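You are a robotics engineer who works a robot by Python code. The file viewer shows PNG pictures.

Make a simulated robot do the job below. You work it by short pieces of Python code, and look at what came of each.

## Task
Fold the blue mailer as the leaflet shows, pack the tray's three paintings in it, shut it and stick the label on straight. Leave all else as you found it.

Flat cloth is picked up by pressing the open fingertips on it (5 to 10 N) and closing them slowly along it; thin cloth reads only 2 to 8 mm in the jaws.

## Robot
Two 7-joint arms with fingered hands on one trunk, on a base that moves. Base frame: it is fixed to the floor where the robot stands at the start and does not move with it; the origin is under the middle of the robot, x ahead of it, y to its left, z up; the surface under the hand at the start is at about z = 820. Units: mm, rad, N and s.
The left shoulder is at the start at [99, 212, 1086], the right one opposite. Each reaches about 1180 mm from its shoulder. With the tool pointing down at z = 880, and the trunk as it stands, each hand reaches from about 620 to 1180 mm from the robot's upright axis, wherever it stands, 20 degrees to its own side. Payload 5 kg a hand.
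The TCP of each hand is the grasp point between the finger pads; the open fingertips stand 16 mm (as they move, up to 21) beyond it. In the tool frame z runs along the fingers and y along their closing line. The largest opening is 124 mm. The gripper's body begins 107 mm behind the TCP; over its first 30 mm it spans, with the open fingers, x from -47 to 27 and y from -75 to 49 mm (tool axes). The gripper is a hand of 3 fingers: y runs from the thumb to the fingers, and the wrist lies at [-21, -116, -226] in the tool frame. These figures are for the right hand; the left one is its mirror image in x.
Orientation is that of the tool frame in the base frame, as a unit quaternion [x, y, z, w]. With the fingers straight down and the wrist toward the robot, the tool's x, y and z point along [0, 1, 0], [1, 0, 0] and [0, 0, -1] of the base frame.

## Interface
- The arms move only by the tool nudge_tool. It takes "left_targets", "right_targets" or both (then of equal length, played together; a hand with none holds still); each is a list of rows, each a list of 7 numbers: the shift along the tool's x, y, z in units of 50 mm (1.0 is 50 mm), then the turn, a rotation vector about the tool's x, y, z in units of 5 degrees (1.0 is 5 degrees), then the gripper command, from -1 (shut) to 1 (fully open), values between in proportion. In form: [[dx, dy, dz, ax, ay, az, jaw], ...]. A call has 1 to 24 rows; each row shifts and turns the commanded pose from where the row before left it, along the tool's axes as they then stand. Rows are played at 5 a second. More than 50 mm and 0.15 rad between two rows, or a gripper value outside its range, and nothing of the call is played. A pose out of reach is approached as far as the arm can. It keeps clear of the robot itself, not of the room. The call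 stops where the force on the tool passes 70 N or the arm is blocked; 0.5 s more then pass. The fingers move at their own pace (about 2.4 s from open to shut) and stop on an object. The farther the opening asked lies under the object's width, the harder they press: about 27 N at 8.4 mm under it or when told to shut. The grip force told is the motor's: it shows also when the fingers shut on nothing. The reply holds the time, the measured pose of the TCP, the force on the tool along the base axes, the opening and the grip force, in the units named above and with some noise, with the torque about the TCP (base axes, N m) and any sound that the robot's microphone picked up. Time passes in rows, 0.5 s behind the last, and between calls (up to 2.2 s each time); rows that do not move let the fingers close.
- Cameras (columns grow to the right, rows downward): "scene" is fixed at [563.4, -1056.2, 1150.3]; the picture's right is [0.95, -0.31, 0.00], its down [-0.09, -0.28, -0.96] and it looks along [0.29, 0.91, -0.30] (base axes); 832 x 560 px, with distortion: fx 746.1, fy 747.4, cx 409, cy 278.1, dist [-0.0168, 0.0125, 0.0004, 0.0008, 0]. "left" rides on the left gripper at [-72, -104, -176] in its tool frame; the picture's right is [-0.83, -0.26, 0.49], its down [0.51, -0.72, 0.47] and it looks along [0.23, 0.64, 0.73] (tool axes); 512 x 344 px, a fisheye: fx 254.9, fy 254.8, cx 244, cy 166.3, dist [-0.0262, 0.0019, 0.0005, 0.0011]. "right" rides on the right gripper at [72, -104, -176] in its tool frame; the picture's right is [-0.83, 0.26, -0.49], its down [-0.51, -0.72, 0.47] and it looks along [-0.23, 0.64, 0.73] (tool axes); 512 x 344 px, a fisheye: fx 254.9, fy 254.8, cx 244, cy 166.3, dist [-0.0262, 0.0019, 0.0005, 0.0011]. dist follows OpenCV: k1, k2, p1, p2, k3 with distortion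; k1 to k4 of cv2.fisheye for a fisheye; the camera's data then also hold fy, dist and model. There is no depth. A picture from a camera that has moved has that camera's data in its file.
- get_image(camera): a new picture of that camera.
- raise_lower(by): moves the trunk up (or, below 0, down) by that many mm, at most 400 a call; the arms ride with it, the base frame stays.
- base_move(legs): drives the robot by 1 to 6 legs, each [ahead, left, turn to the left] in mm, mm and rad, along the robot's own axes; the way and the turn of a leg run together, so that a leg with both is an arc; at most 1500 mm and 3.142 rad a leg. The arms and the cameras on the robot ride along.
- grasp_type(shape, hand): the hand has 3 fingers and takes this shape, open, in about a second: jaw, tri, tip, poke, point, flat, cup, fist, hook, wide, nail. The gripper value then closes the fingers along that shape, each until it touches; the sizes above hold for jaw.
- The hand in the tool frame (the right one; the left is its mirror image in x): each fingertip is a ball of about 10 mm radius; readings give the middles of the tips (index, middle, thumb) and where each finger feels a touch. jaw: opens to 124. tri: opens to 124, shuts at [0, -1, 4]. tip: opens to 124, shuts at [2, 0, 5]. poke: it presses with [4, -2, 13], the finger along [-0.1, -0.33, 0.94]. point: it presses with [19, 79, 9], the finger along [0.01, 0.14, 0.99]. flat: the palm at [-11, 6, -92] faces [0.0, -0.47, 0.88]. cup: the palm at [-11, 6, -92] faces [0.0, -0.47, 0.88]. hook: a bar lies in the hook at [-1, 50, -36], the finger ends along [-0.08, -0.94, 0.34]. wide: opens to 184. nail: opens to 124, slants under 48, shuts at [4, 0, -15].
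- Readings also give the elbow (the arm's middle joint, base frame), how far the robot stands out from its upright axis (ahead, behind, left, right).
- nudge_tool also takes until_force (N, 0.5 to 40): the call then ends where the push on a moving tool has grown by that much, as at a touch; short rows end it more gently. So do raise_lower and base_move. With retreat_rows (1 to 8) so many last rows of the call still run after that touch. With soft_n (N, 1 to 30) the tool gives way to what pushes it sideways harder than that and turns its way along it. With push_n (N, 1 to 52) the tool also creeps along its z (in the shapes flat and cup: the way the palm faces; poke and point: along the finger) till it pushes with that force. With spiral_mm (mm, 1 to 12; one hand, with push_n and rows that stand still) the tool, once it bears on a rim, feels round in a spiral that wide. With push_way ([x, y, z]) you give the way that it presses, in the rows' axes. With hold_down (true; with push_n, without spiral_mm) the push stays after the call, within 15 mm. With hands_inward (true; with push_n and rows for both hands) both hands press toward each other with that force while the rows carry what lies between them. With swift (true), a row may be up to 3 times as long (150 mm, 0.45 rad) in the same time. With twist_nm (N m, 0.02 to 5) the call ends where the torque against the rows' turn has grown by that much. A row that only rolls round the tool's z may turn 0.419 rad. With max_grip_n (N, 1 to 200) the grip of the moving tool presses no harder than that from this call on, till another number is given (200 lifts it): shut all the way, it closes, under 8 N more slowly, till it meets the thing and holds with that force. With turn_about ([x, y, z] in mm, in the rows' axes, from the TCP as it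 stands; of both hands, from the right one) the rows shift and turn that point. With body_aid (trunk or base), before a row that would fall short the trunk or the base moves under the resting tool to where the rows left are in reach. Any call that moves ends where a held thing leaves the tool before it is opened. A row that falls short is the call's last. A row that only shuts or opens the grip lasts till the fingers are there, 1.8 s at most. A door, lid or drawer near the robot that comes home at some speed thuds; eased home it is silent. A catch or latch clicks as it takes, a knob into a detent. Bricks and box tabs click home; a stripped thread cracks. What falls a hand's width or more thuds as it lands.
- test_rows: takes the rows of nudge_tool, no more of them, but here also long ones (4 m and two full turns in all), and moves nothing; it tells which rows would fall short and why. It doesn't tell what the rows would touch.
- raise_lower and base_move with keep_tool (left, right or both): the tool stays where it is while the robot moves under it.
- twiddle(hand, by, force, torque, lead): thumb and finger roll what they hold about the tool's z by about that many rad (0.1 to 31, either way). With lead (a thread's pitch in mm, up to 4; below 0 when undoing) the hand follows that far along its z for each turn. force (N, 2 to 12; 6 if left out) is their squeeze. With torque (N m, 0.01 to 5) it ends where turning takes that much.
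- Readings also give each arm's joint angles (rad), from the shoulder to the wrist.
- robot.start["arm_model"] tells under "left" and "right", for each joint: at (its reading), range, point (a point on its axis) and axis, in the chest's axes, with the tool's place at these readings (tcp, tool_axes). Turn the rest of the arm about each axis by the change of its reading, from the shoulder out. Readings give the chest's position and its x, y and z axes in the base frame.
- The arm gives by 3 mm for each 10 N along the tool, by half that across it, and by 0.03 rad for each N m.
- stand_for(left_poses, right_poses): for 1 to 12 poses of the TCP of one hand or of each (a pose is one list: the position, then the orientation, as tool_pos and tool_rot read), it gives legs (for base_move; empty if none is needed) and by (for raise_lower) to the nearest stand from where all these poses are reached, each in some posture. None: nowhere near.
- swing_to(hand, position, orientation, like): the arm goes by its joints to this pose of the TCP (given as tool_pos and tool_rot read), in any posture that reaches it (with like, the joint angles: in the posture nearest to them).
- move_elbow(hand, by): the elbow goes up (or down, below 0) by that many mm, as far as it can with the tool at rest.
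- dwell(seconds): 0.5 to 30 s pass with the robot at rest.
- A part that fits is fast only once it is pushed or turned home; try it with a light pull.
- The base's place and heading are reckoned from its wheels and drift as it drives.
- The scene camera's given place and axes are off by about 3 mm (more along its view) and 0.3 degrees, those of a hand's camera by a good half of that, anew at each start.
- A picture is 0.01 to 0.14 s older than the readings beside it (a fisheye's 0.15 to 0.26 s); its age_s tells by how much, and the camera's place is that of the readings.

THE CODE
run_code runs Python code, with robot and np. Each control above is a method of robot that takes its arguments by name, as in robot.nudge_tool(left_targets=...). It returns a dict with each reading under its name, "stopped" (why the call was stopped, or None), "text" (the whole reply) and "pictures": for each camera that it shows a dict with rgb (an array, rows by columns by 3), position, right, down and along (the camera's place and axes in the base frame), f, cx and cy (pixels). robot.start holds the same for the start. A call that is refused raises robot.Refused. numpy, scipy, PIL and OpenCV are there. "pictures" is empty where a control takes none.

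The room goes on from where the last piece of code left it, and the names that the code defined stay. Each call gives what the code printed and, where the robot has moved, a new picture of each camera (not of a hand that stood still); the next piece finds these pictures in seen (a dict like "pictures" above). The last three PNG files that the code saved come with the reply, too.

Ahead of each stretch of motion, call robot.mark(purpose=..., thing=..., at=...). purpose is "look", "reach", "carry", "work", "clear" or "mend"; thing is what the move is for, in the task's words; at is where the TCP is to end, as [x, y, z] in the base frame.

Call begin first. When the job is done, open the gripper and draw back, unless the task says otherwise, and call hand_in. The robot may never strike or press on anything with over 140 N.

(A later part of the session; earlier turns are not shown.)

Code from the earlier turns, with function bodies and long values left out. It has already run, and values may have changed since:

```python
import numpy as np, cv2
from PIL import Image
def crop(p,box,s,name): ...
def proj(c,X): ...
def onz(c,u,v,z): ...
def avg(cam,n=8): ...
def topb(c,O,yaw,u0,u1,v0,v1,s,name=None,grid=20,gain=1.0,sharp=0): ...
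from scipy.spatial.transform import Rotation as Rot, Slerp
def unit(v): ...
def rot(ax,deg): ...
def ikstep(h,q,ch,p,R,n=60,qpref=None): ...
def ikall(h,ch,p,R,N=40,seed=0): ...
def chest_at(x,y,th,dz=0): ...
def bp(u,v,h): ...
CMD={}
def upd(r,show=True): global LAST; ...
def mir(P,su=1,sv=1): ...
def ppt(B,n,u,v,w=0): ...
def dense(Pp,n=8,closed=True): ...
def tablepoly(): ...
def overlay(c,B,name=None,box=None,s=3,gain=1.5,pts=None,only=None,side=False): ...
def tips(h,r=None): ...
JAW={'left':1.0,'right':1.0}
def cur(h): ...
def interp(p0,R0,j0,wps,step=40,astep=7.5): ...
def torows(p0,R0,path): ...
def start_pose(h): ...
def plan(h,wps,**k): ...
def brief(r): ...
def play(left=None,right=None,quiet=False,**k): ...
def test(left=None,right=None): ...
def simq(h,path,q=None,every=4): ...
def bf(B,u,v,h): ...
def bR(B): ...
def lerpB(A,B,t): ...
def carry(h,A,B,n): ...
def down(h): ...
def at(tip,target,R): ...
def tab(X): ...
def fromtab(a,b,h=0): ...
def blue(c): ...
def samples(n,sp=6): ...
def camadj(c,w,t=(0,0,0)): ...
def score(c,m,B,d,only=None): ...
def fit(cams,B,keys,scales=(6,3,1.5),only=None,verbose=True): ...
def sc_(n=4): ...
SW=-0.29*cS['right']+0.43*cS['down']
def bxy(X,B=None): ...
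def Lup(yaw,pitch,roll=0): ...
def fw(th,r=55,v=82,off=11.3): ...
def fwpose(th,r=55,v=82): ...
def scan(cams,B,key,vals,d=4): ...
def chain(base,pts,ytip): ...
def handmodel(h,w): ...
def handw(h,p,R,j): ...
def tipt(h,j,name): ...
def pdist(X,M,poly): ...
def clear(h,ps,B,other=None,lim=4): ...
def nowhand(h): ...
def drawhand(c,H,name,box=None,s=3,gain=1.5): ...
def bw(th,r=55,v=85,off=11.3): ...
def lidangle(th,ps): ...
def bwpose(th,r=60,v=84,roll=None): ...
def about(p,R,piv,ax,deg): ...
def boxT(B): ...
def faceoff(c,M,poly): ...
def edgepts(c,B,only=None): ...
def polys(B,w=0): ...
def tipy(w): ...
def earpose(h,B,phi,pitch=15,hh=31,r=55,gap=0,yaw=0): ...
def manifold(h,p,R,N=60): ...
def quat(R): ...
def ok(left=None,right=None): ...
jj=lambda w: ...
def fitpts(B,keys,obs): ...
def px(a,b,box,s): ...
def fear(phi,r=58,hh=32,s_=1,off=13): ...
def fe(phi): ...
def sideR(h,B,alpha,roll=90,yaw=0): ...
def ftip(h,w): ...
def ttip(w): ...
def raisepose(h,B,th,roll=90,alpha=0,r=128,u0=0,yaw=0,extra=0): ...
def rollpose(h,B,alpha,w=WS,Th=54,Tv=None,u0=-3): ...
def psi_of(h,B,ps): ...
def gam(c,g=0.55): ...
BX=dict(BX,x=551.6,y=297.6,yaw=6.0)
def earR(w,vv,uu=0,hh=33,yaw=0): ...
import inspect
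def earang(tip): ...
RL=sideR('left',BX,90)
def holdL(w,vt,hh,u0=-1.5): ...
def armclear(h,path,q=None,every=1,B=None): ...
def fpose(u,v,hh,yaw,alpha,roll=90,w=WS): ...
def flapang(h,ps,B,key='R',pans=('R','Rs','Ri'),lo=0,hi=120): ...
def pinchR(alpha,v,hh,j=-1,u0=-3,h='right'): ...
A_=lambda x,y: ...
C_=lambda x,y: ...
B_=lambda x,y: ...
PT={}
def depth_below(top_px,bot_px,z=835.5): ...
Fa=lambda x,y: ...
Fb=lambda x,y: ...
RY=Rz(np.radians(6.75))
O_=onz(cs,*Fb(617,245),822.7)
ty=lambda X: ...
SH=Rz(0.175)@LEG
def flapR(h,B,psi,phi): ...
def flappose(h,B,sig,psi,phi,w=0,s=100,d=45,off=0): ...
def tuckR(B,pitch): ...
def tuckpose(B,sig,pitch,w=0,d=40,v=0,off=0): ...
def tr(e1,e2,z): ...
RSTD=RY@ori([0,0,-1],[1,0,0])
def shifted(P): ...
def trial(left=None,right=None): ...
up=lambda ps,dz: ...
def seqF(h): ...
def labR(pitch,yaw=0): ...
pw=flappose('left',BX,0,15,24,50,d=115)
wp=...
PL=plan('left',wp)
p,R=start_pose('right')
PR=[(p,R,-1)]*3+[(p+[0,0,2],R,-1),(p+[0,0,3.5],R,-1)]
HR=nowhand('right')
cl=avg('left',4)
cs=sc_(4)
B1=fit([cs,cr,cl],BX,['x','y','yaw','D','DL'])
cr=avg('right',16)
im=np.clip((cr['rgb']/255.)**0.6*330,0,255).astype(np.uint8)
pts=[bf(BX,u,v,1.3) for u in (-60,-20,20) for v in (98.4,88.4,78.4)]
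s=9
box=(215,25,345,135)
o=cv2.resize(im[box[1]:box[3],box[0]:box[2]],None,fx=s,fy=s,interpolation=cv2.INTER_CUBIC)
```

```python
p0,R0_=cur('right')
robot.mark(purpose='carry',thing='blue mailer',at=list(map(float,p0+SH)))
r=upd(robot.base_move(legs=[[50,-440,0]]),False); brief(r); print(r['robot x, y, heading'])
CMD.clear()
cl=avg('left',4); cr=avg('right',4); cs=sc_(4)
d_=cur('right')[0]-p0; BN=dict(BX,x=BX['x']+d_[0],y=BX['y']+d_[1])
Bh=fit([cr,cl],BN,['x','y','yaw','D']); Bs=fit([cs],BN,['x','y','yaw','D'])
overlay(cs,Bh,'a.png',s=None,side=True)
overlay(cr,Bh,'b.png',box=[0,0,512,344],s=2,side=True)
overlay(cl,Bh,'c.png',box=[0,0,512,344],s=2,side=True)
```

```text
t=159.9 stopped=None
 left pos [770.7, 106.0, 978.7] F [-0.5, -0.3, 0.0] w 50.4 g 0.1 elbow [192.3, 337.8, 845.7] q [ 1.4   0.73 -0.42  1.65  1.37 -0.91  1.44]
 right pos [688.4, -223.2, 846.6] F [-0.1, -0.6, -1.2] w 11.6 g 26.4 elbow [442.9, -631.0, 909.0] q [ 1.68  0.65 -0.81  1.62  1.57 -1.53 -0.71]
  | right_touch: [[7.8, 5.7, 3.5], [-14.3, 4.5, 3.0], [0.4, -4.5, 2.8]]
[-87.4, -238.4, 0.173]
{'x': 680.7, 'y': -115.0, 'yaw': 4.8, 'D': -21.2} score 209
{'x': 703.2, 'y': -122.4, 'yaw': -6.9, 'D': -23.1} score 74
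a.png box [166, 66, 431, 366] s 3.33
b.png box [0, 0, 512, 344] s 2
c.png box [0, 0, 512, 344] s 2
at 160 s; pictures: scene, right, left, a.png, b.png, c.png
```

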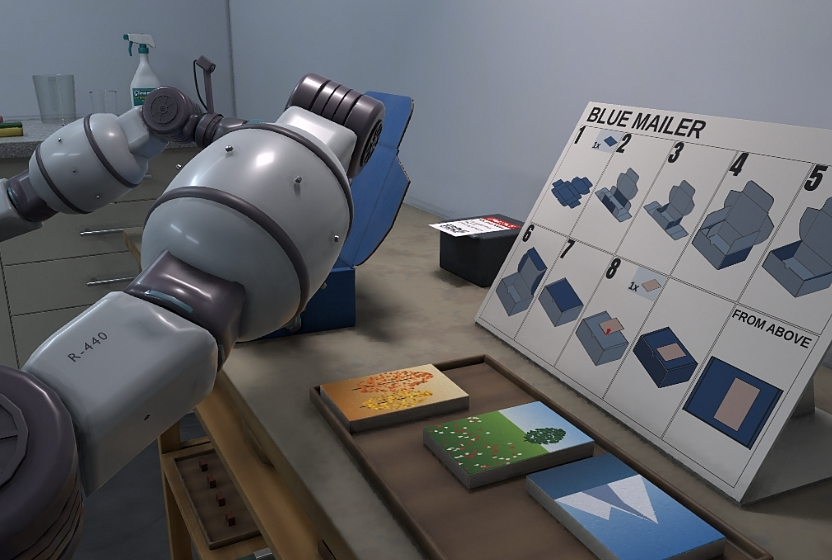

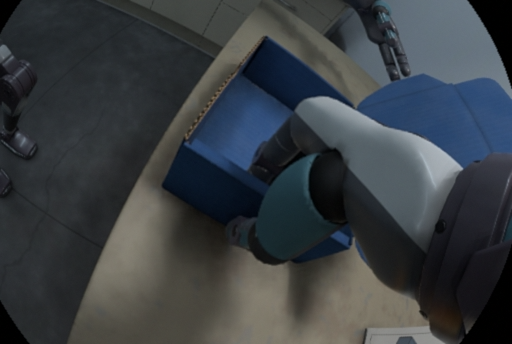

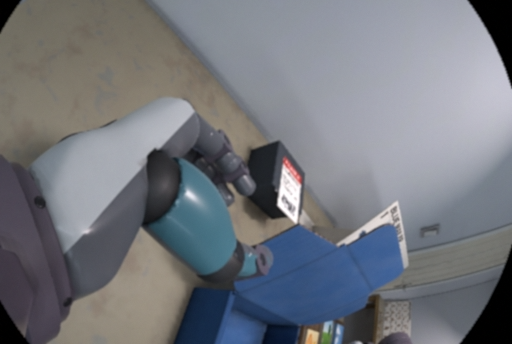

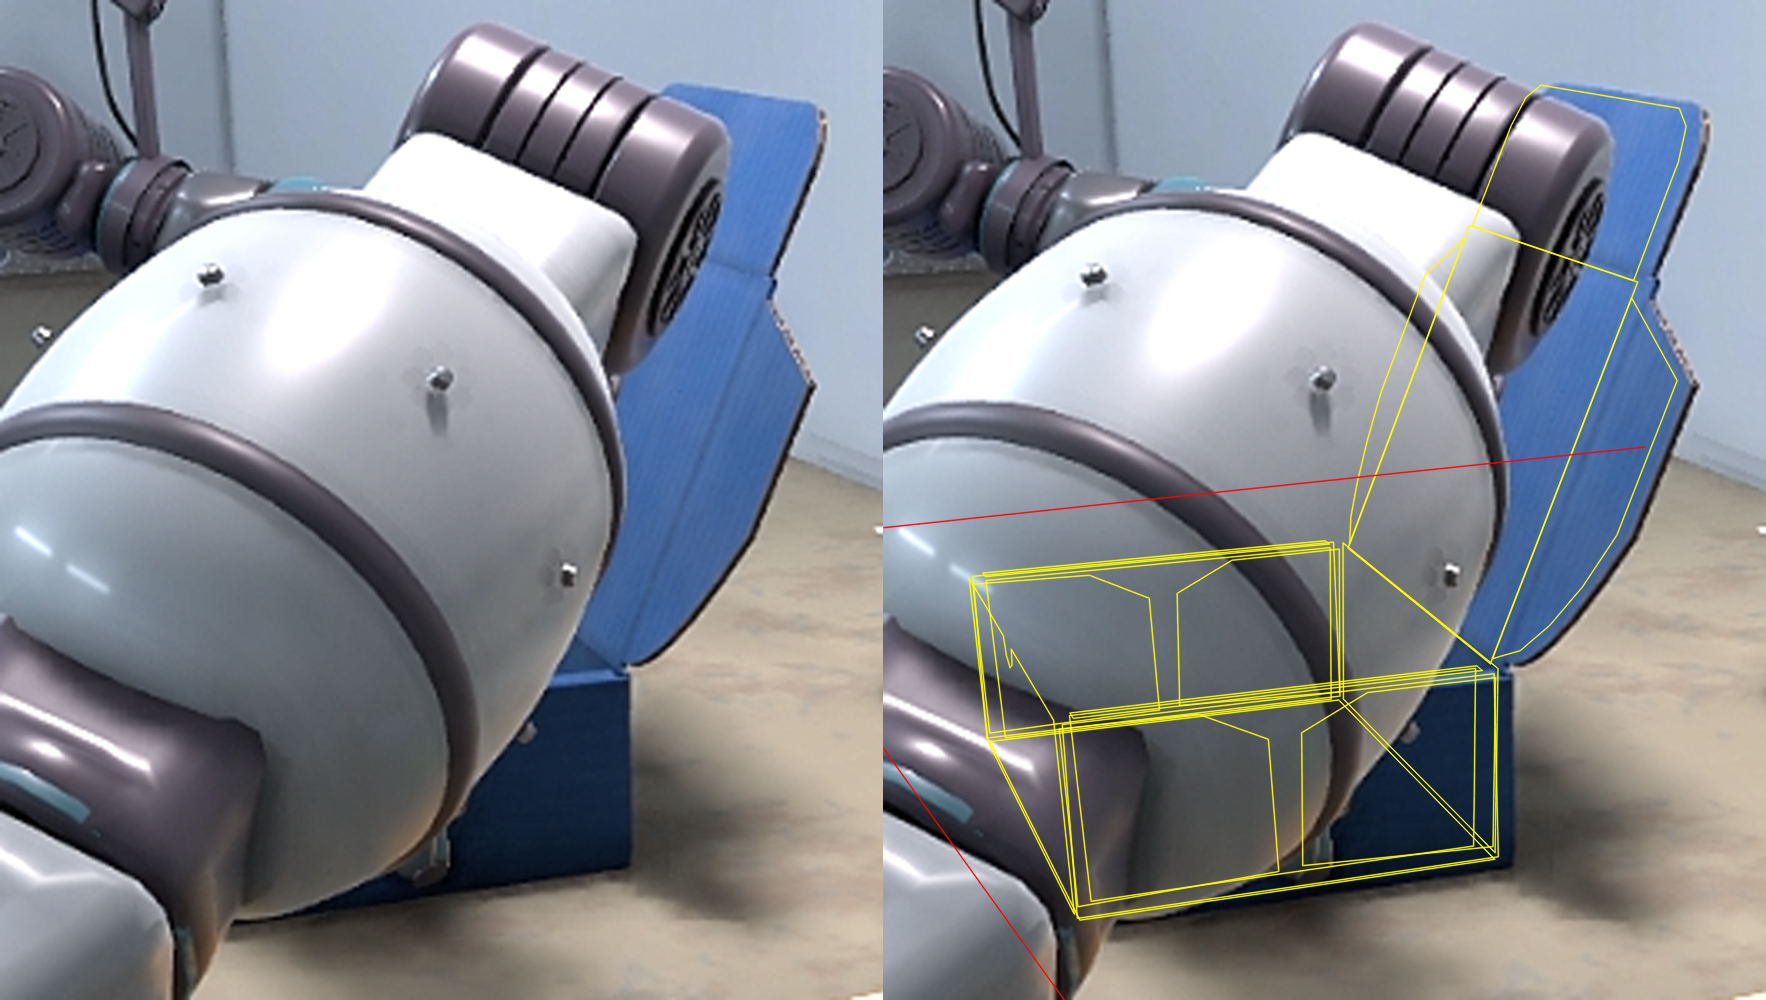

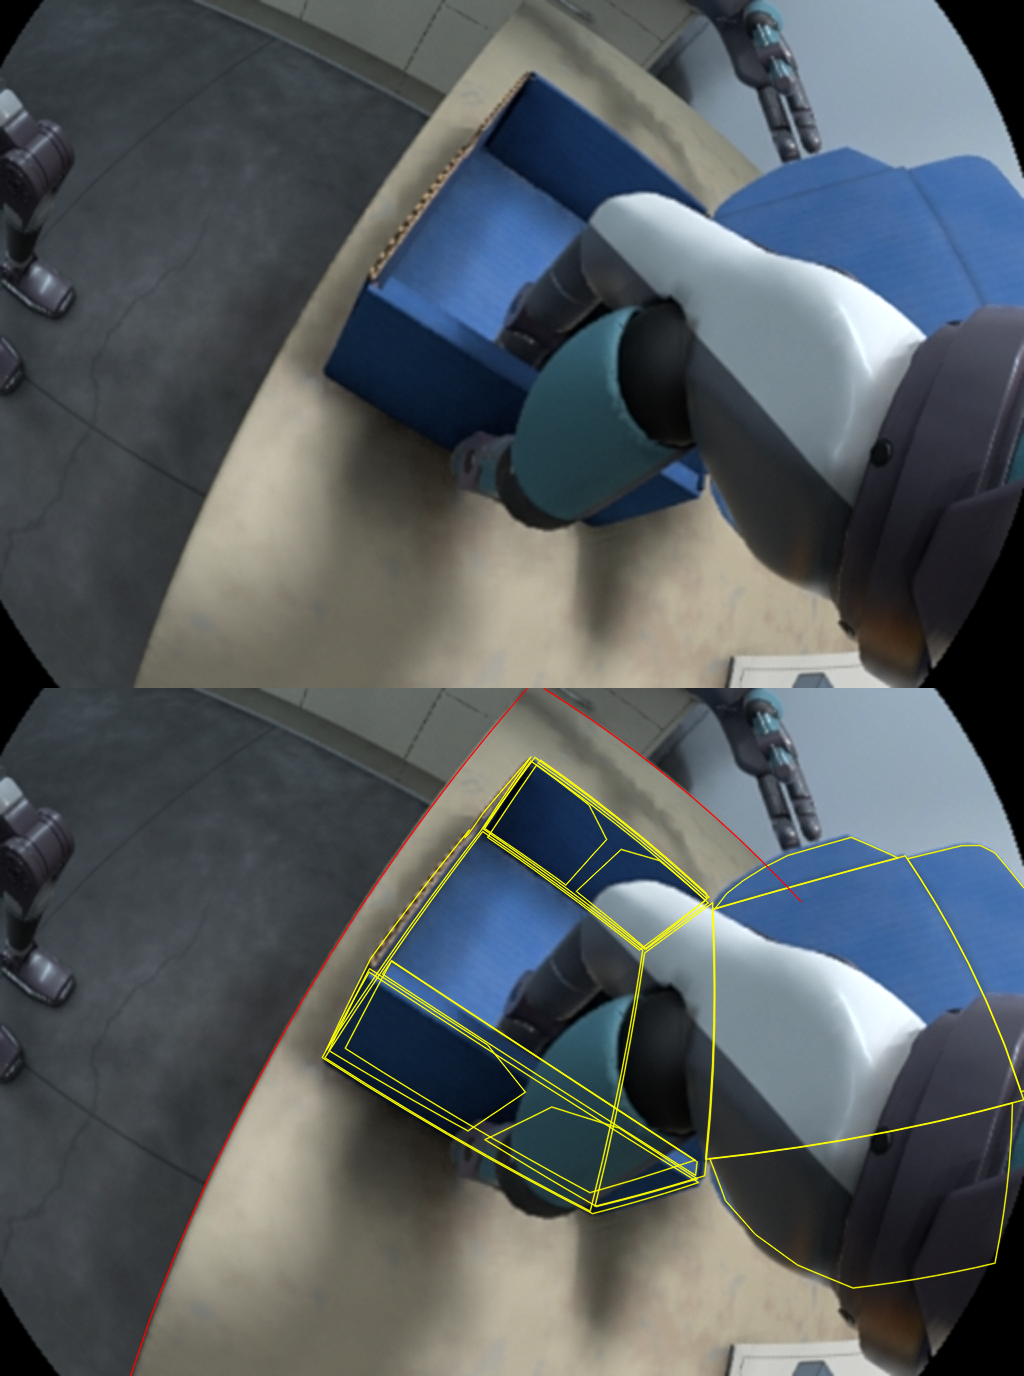

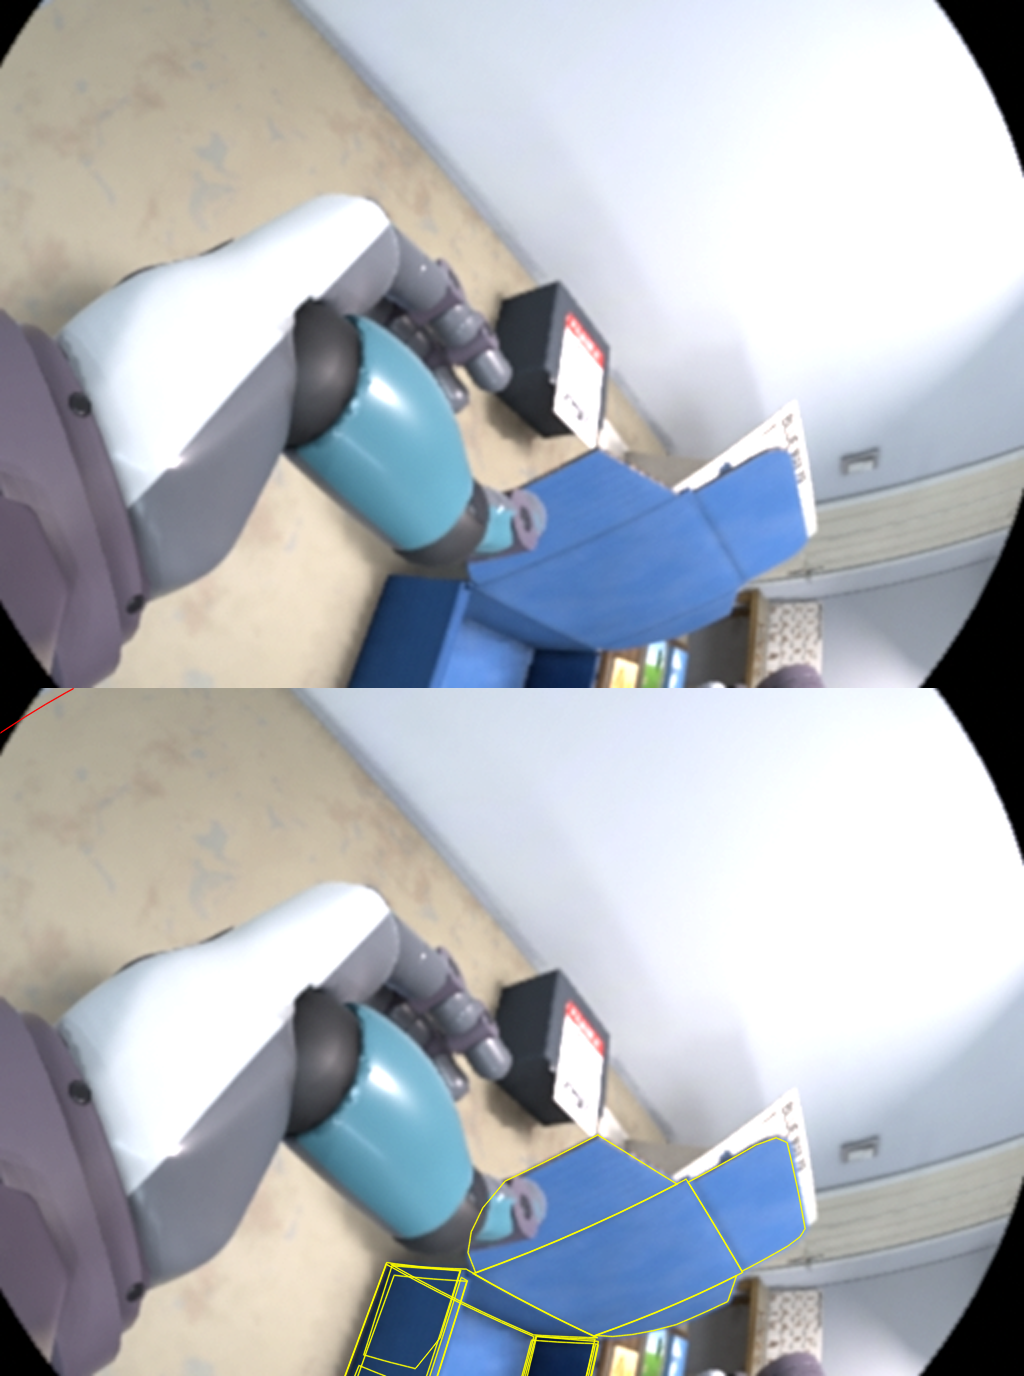

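```python
BX.update(x=Bh['x'],y=Bh['y'],yaw=Bh['yaw'],D=-21.5,DL=-8.3)
p,R=cur('right')
def midR(Ra,Rb,t): return Ra@Rot.from_rotvec(t*Rot.from_matrix(Ra.T@Rb).as_rotvec()).as_matrix()
DR_=np.array([-5.,0,0])
hov=tr(-54,-282,882)+DR_
wp=[(p+[0,0,-2.5],R,-1),(p+[0,0,-2.5],R,jj(30)),(p+[0,0,20],R,jj(40)),(p+[0,0,80],R,jj(50)),(p+[8,-70,100],midR(R,RSTD,0.15),jj(70)),(hov+[-15,60,25],midR(R,RSTD,0.9),jj(88),45),(hov,RSTD,jj(88),25)]
P=plan('right',wp); print(len(P),ok(right=P),[(i,c) for i,c in enumerate(clear('right',ps,BX,lim=5) for ps in P) if c and i>1])
print([a[:2] for a in armclear('right',P)][::3])
robot.mark(purpose='reach',thing='mountain painting',at=list(map(float,hov)))
r=play(right=P)
cr=avg('right',6); cs=sc_(6); cl=avg('left',4)
crop(cr,(0,0,512,344),3,'b.png')
overlay(cs,BX,'a.png',s=None,side=True)
```

```text
20 True []
[(0, 104), (3, 130), (6, 173), (9, 192), (12, 203), (15, 203), (18, 192)]
t=165.1 stopped=None
 left pos [771.1, 105.6, 978.4] F [-1.0, 0.5, -0.9] w 50.4 g 0.0 elbow [194.4, 340.9, 844.4] q [ 1.4   0.73 -0.42  1.65  1.37 -0.91  1.45]
 right pos [848.6, -666.5, 880.7] F [0.7, -0.3, 0.2] w 88.4 g 0.1 elbow [326.0, -807.2, 976.6] q [ 1.61  1.11 -0.65  1.43  1.12 -1.26  0.21]
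  | right joints allow a turn about the tool's z of: [2.793, -1.745]
  | heard: click, click, click, click, click, click
a.png box [166, 66, 432, 366] s 3.33
at 165 s; pictures: scene, right, b.png, a.png
```

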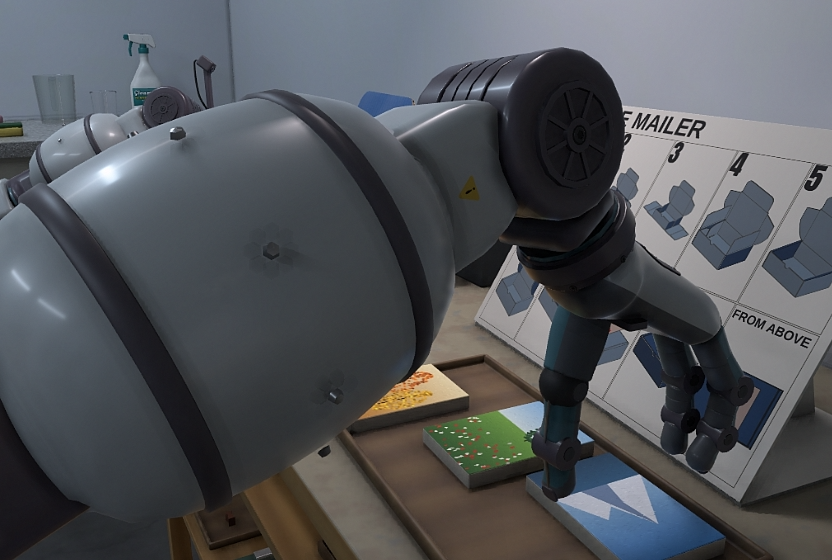

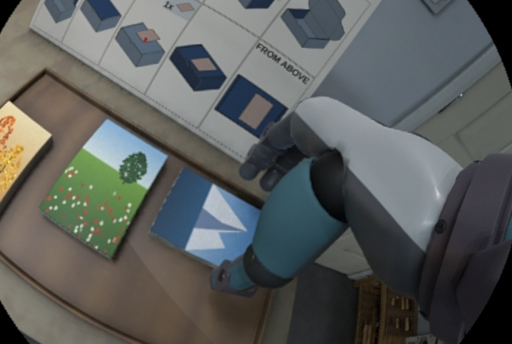

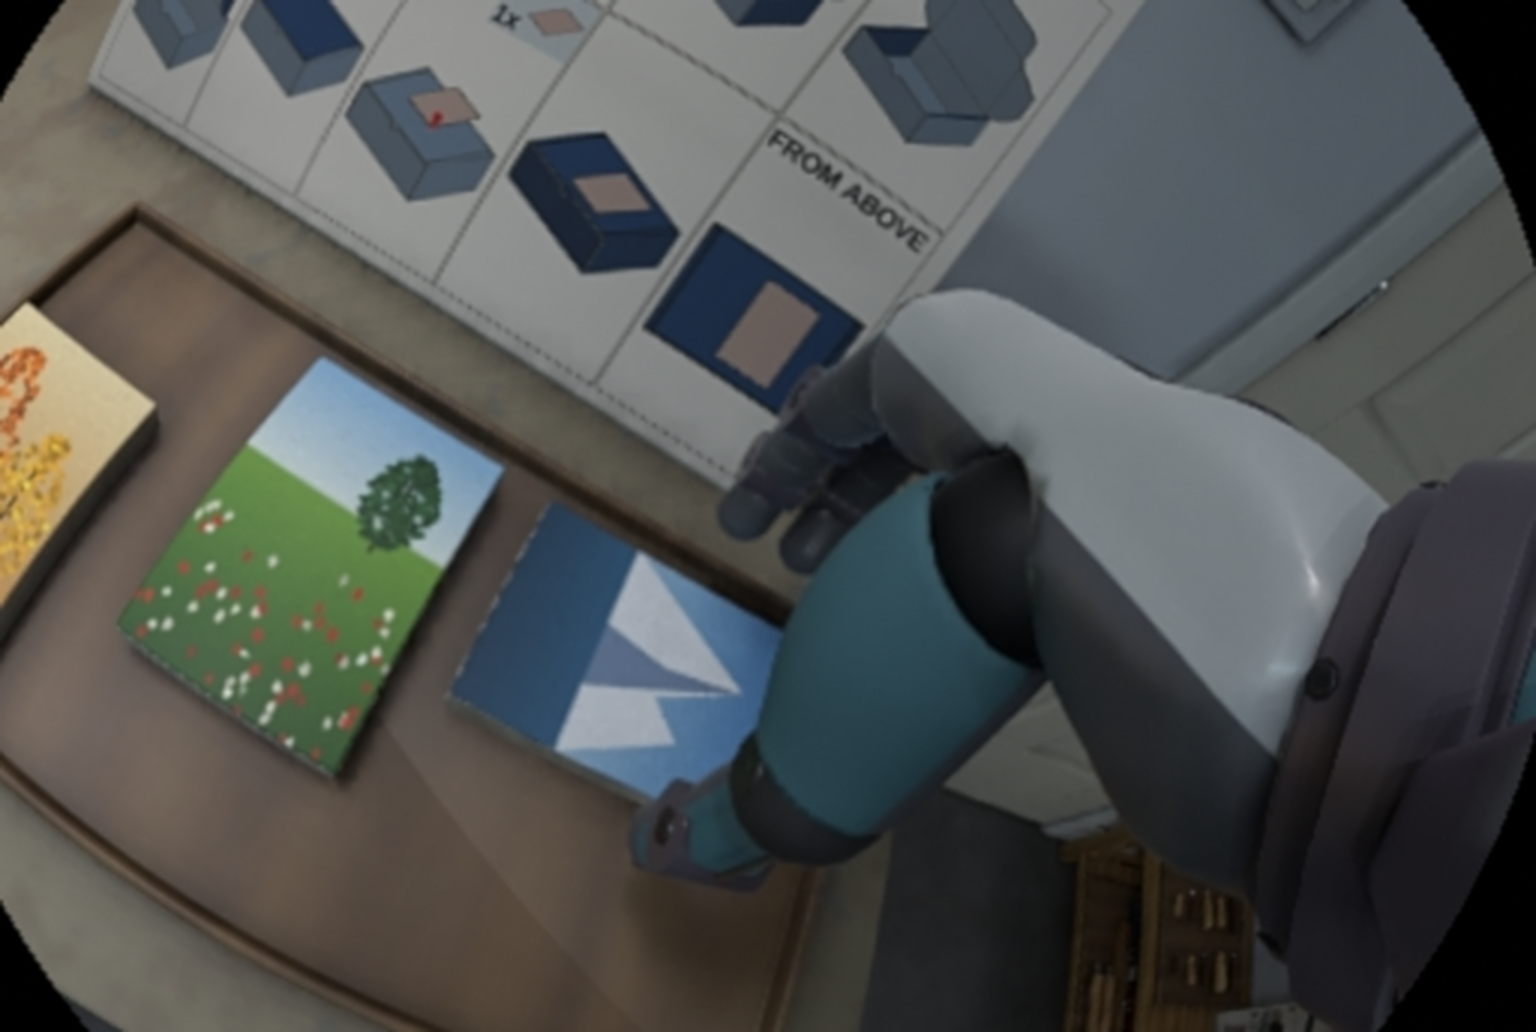

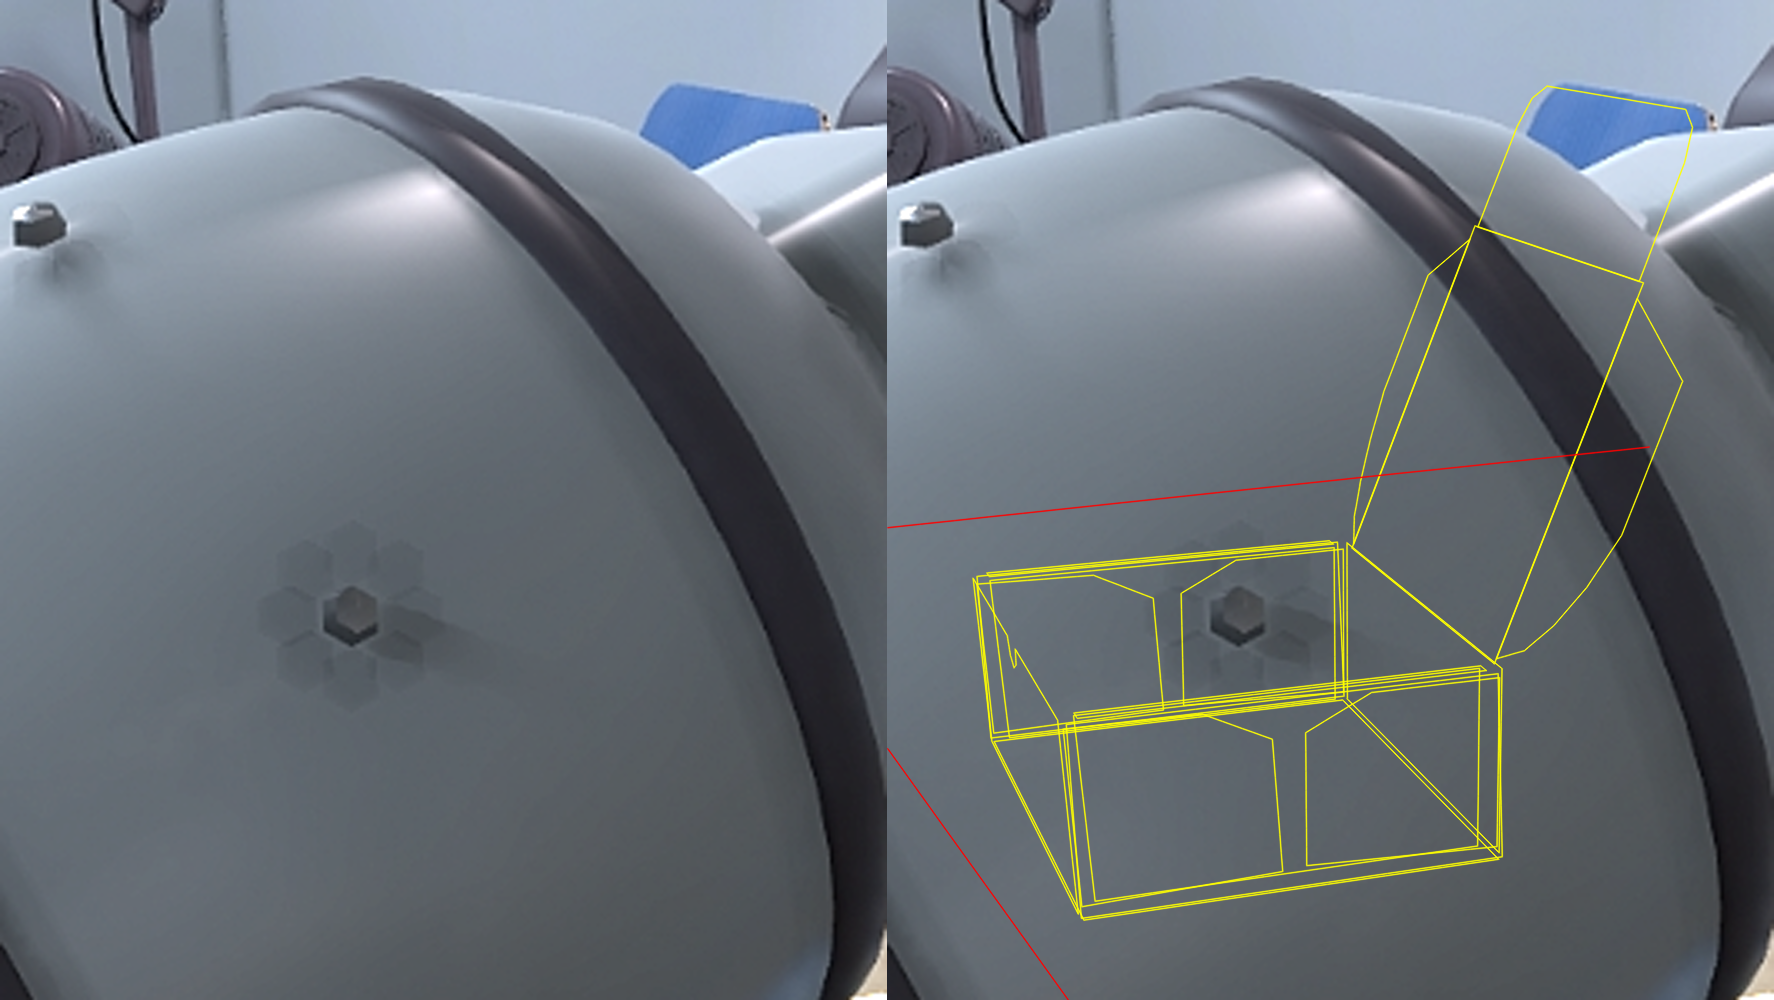

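```python
cl=avg('left',12)
c2=dict(cl,rgb=np.clip((cl['rgb']/255.)**0.7*290,0,255).astype(np.uint8))
overlay(c2,BX,'c.png',box=[170,270,350,344],s=7,gain=1,side=True)
obs=[((323,357),PT['meadow'][1]),((503,468),PT['meadow'][2]),((335,776),PT['meadow'][3]),((118,622),PT['meadow'][0]),((552,503),PT['mount'][1]),((450,693),PT['mount'][0]),((27,302),PT['autumn'][1]),((156,405),PT['autumn'][2])]
for q,X in obs:
    Y=onz(cr,*C_(*q),835.5); print(ty(X),(ty(Y)-ty(X)).round(1))
topb(cr,O_+[0,0,12.8],np.radians(6.75),-220,40,-400,0,3.4,'b.png',grid=20,gain=1.4)
s=6; box=(500,380,780,560)
o=cv2.resize(np.clip((cs['rgb']/255.)**0.6*290,0,255).astype(np.uint8)[box[1]:box[3],box[0]:box[2]],None,fx=s,fy=s,interpolation=cv2.INTER_CUBIC)
for X in tips('right'):
    q=(proj(cs,X)-box[:2]+0.5)*s-0.5; cv2.circle(o,(int(q[0]),int(q[1])),int(10*746/((X-cs['position'])@cs['along'])*s),(255,255,0),1)
Image.fromarray(o).save('a.png'); print(ty(tips('right')))
```

```text
c.png box [170, 270, 350, 344] s 7
[ -12.5 -121.6   12.8] [0.8 2.6 0. ]
[ -13.3 -201.8   12.8] [2.1 4.5 0. ]
[-133.4 -203.    12.8] [2.2 3.8 0. ]
[-133.4 -121.9   12.8] [3.6 2.2 0. ]
[ -13.9 -222.2   12.8] [0.7 3.8 0. ]
[ -94.3 -221.6   12.8] [3.  3.6 0. ]
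[-65.9  -5.   12.8] [1.6 2.1 0. ]
[-67.  -84.6  12.8] [2.4 2.5 0. ]
[[  -6.1 -272.8   53.2]
 [  -4.9 -297.5   52.6]
 [-113.9 -282.7   54. ]]
at 165 s; pictures: c.png, b.png, a.png
```

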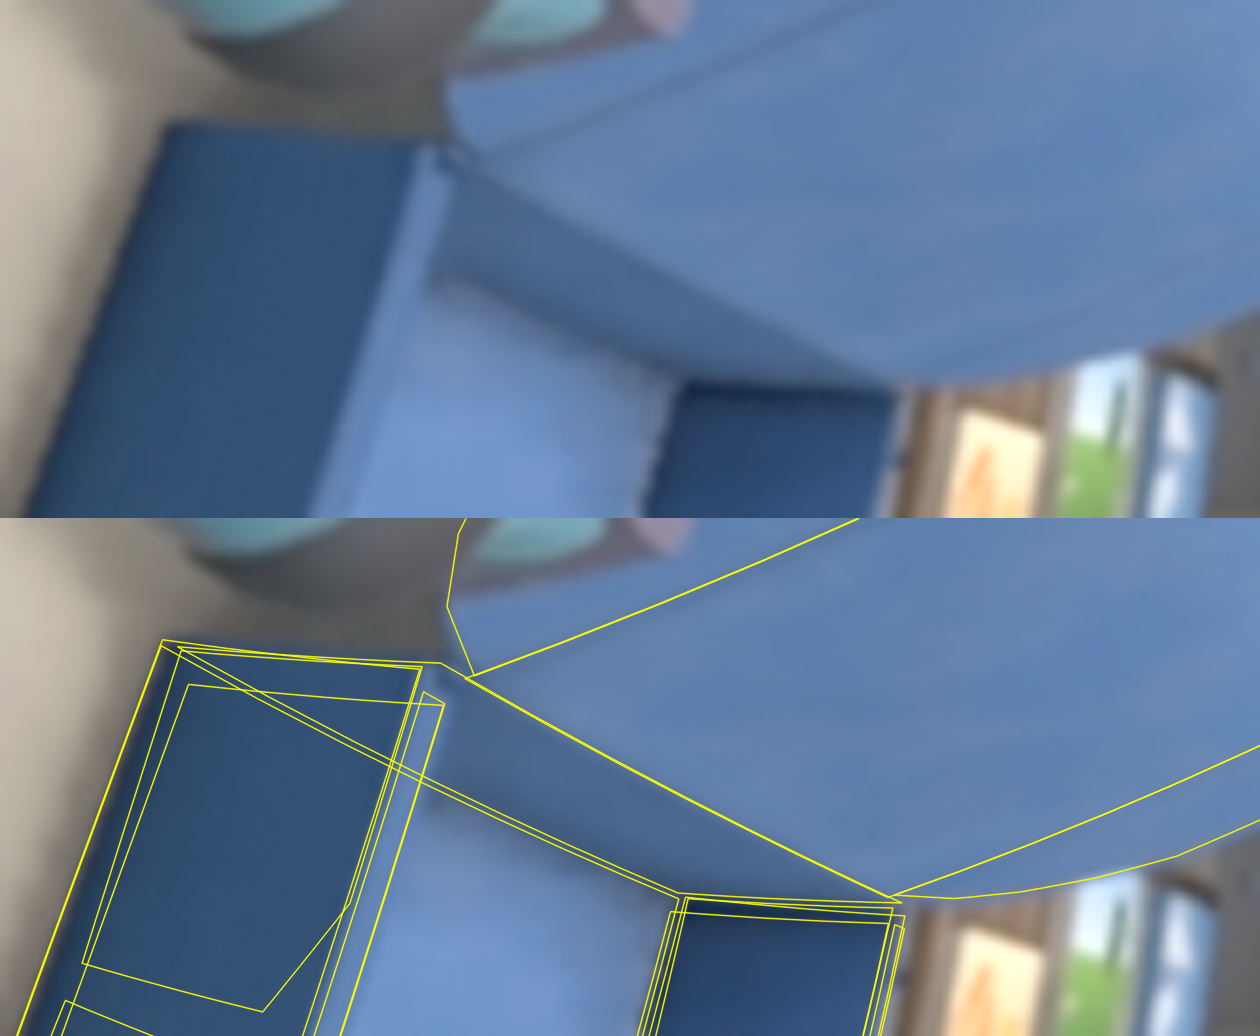

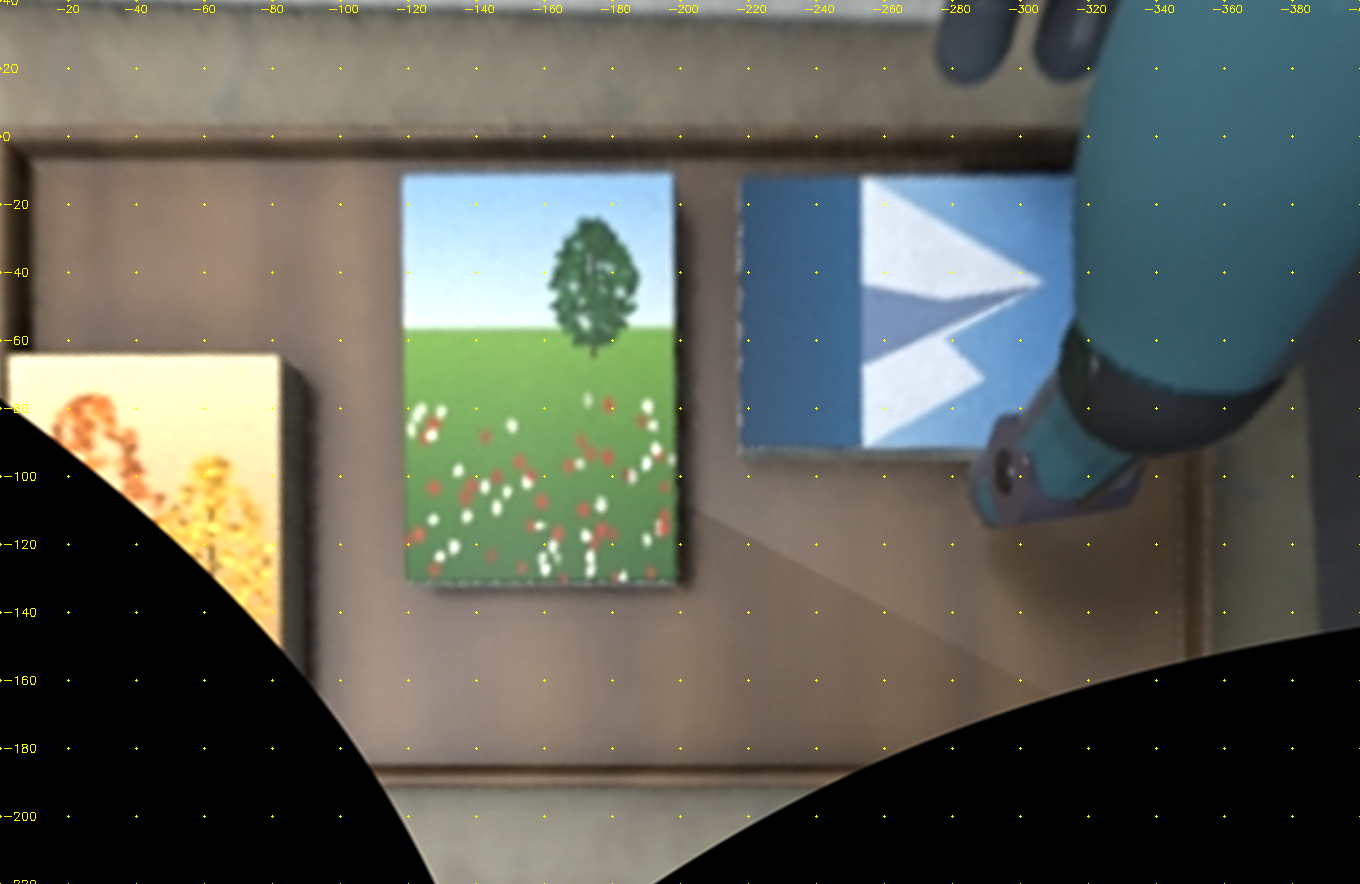

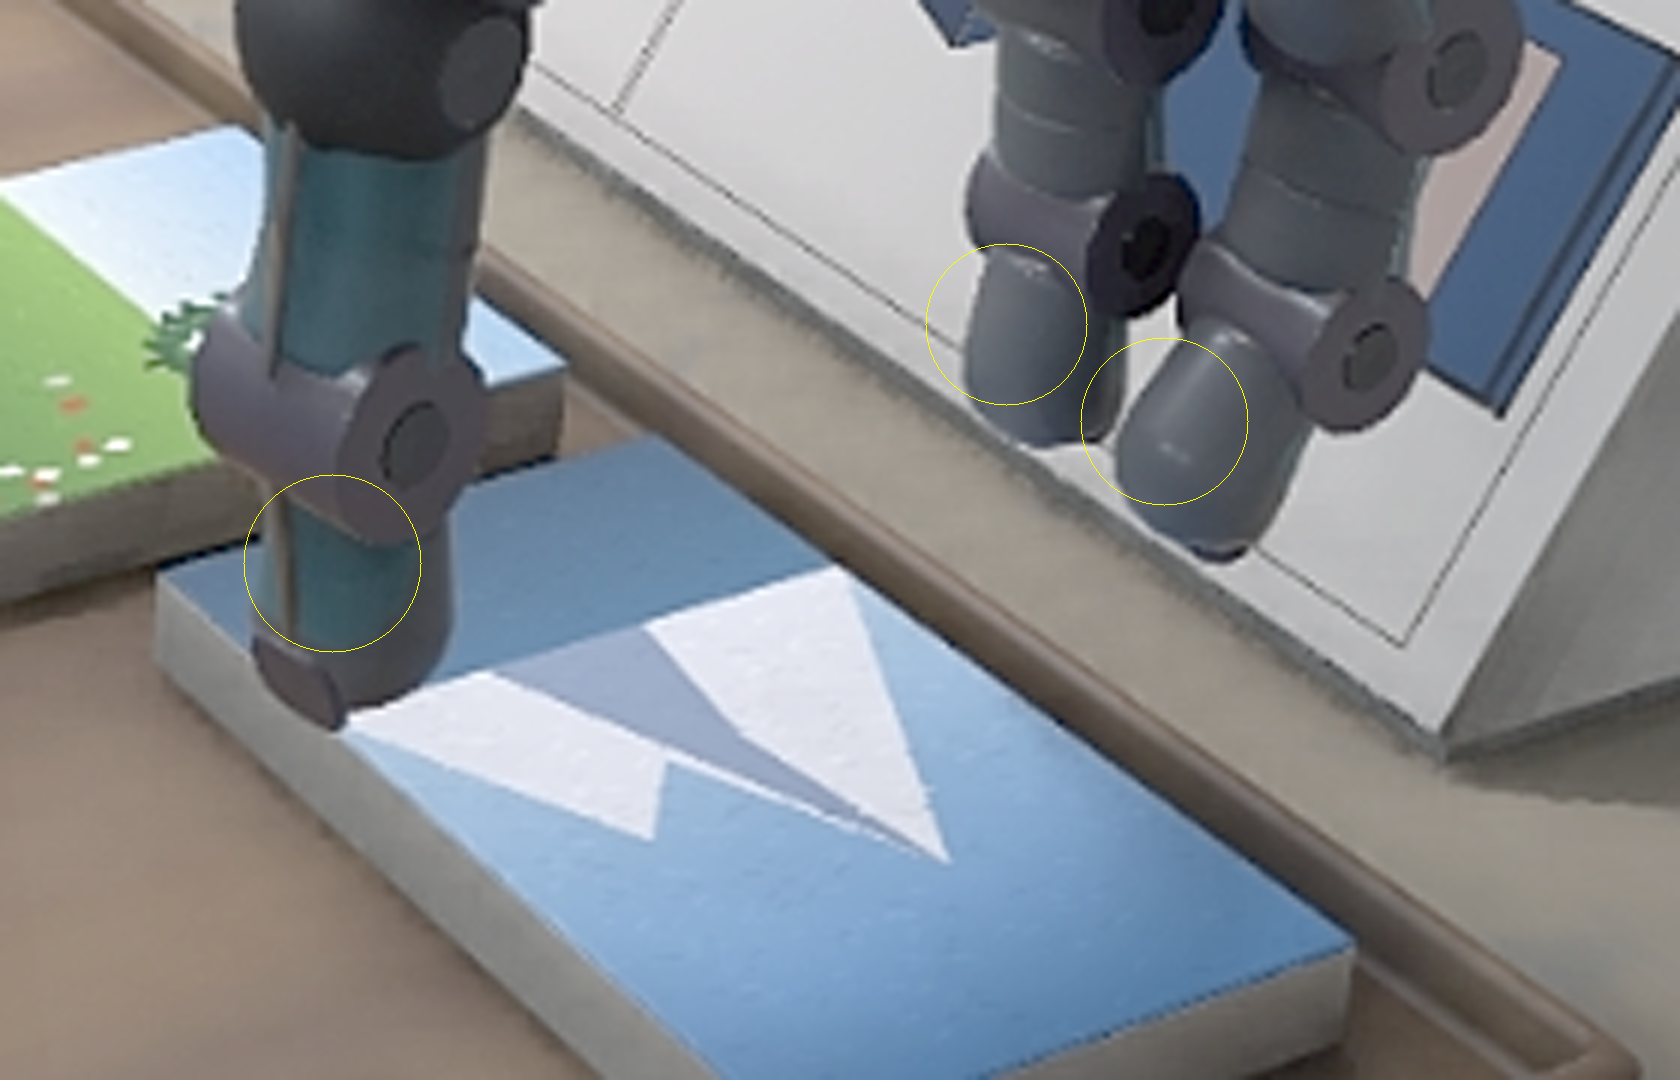

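```python
s=10; box=(200,130,300,305)
o=cv2.resize(np.clip((cr['rgb']/255.)**0.5*330,0,255).astype(np.uint8)[box[1]:box[3],box[0]:box[2]],None,fx=6,fy=6,interpolation=cv2.INTER_CUBIC); s=6
th=np.linspace(0,2*np.pi,40)
for X in tips('right'):
    w=unit(X-cr['position']); a=unit(np.cross(w,[0,0,1.])); b=np.cross(w,a)
    q=(proj(cr,X+10*(np.outer(np.cos(th),a)+np.outer(np.sin(th),b)))-box[:2]+0.5)*s-0.5
    cv2.polylines(o,[np.round(q).astype(np.int32)],True,(255,255,0),1)
Image.fromarray(o).save('a.png')
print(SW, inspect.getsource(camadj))
# rim edges seen by the hand camera
for q in [(420,385),(600,490),(700,548)]: print(ty(onz(cr,*C_(*q),831)))
```

```text
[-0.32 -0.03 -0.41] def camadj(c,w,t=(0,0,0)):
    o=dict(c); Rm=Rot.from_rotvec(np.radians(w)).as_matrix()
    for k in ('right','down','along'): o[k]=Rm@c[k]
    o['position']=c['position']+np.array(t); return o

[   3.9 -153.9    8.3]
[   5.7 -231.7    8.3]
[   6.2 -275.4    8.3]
at 165 s; pictures: a.png
```

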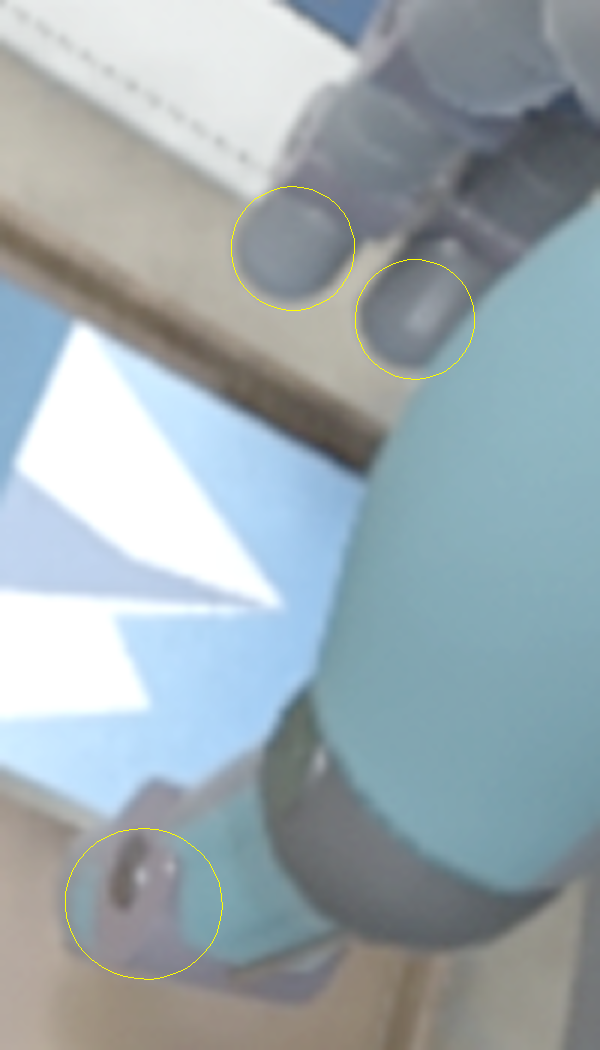

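```python
O_=O_+RY@np.array([2.2,3.3,0])
E2=-280.5; j8=JAW['right']
def mp(ef,zc): return (tr(ef-54.3,E2,zc+4.6),RSTD,j8)
P=plan('right',[mp(-3,852)+(15,),mp(-3,845)+(7,),mp(-3.5,842)+(3,),mp(-18,841.5)+(5,),mp(-14,841)+(5,)])
robot.mark(purpose='reach',thing='mountain painting',at=list(map(float,mp(-13.5,834.5)[0])))
r=play(right=P,quiet=True); print(ty(tips('right')), r['right_ft_force'], r['right_touch'], r['stopped'])
if not r['stopped'] and np.linalg.norm(r['right_ft_force'])<4:
    r=play(right=plan('right',[mp(-13.5,832)+(2,)]),until_force=2.5); print(ty(tips('right')))
cr=avg('right',4); cs=sc_(4)
topb(cr,O_+[0,0,12.8],np.radians(6.75),-160,40,-380,-120,4,'b.png',grid=20,gain=1.4)
crop(np.clip((cs['rgb']/255.)**0.6*290,0,255).astype(np.uint8),(490,400,770,560),5,'a.png')
```

```text
Traceback (most recent call last):
  File "code100", line 6, in <module>
    r=play(right=P,quiet=True); print(ty(tips('right')), r['right_ft_force'], r['right_touch'], r['stopped'])
                                                                              ~^^^^^^^^^^^^^^^
KeyError: 'right_touch'
at 167 s; pictures: scene, right
```

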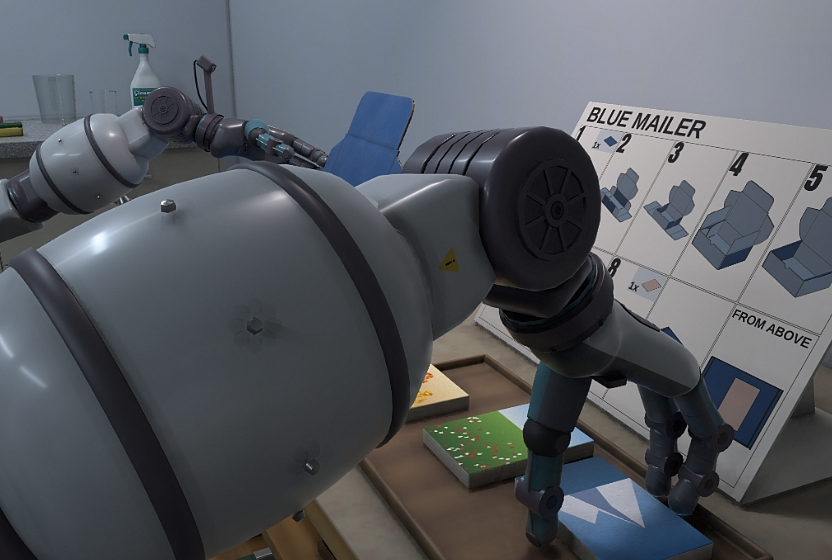

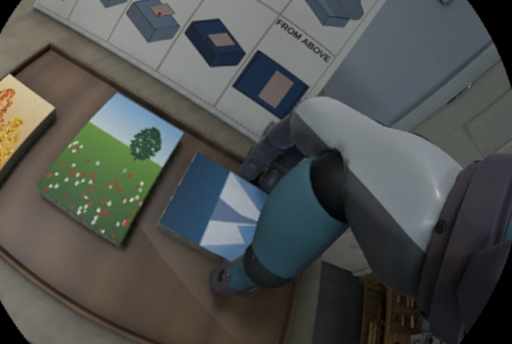

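```python
brief(r); print(ty(tips('right')))
cr=avg('right',4); cs=sc_(4)
topb(cr,O_+[0,0,12.8],np.radians(6.75),-160,40,-380,-120,4,'b.png',grid=20,gain=1.4)
crop(np.clip((cs['rgb']/255.)**0.6*290,0,255).astype(np.uint8),(490,400,770,560),5,'a.png')
```

```text
t=167.2 stopped=None
 left pos [771.5, 105.7, 978.3] F [0.7, -0.4, 0.1] w 50.4 g 0.0 elbow [194.4, 340.9, 844.4] q [ 1.4   0.73 -0.42  1.65  1.37 -0.91  1.45]
 right pos [841.2, -662.5, 845.2] F [0.5, -0.2, -0.1] w 88.4 g 0.0 elbow [311.9, -810.3, 967.7] q [ 1.54  1.12 -0.65  1.46  1.11 -1.2   0.23]
  | right joints allow a turn about the tool's z of: [2.967, -1.745]
[[ -13.8 -272.2   17.8]
 [ -14.  -296.    17. ]
 [-123.  -281.2   18.6]]
at 167 s; pictures: b.png, a.png
```

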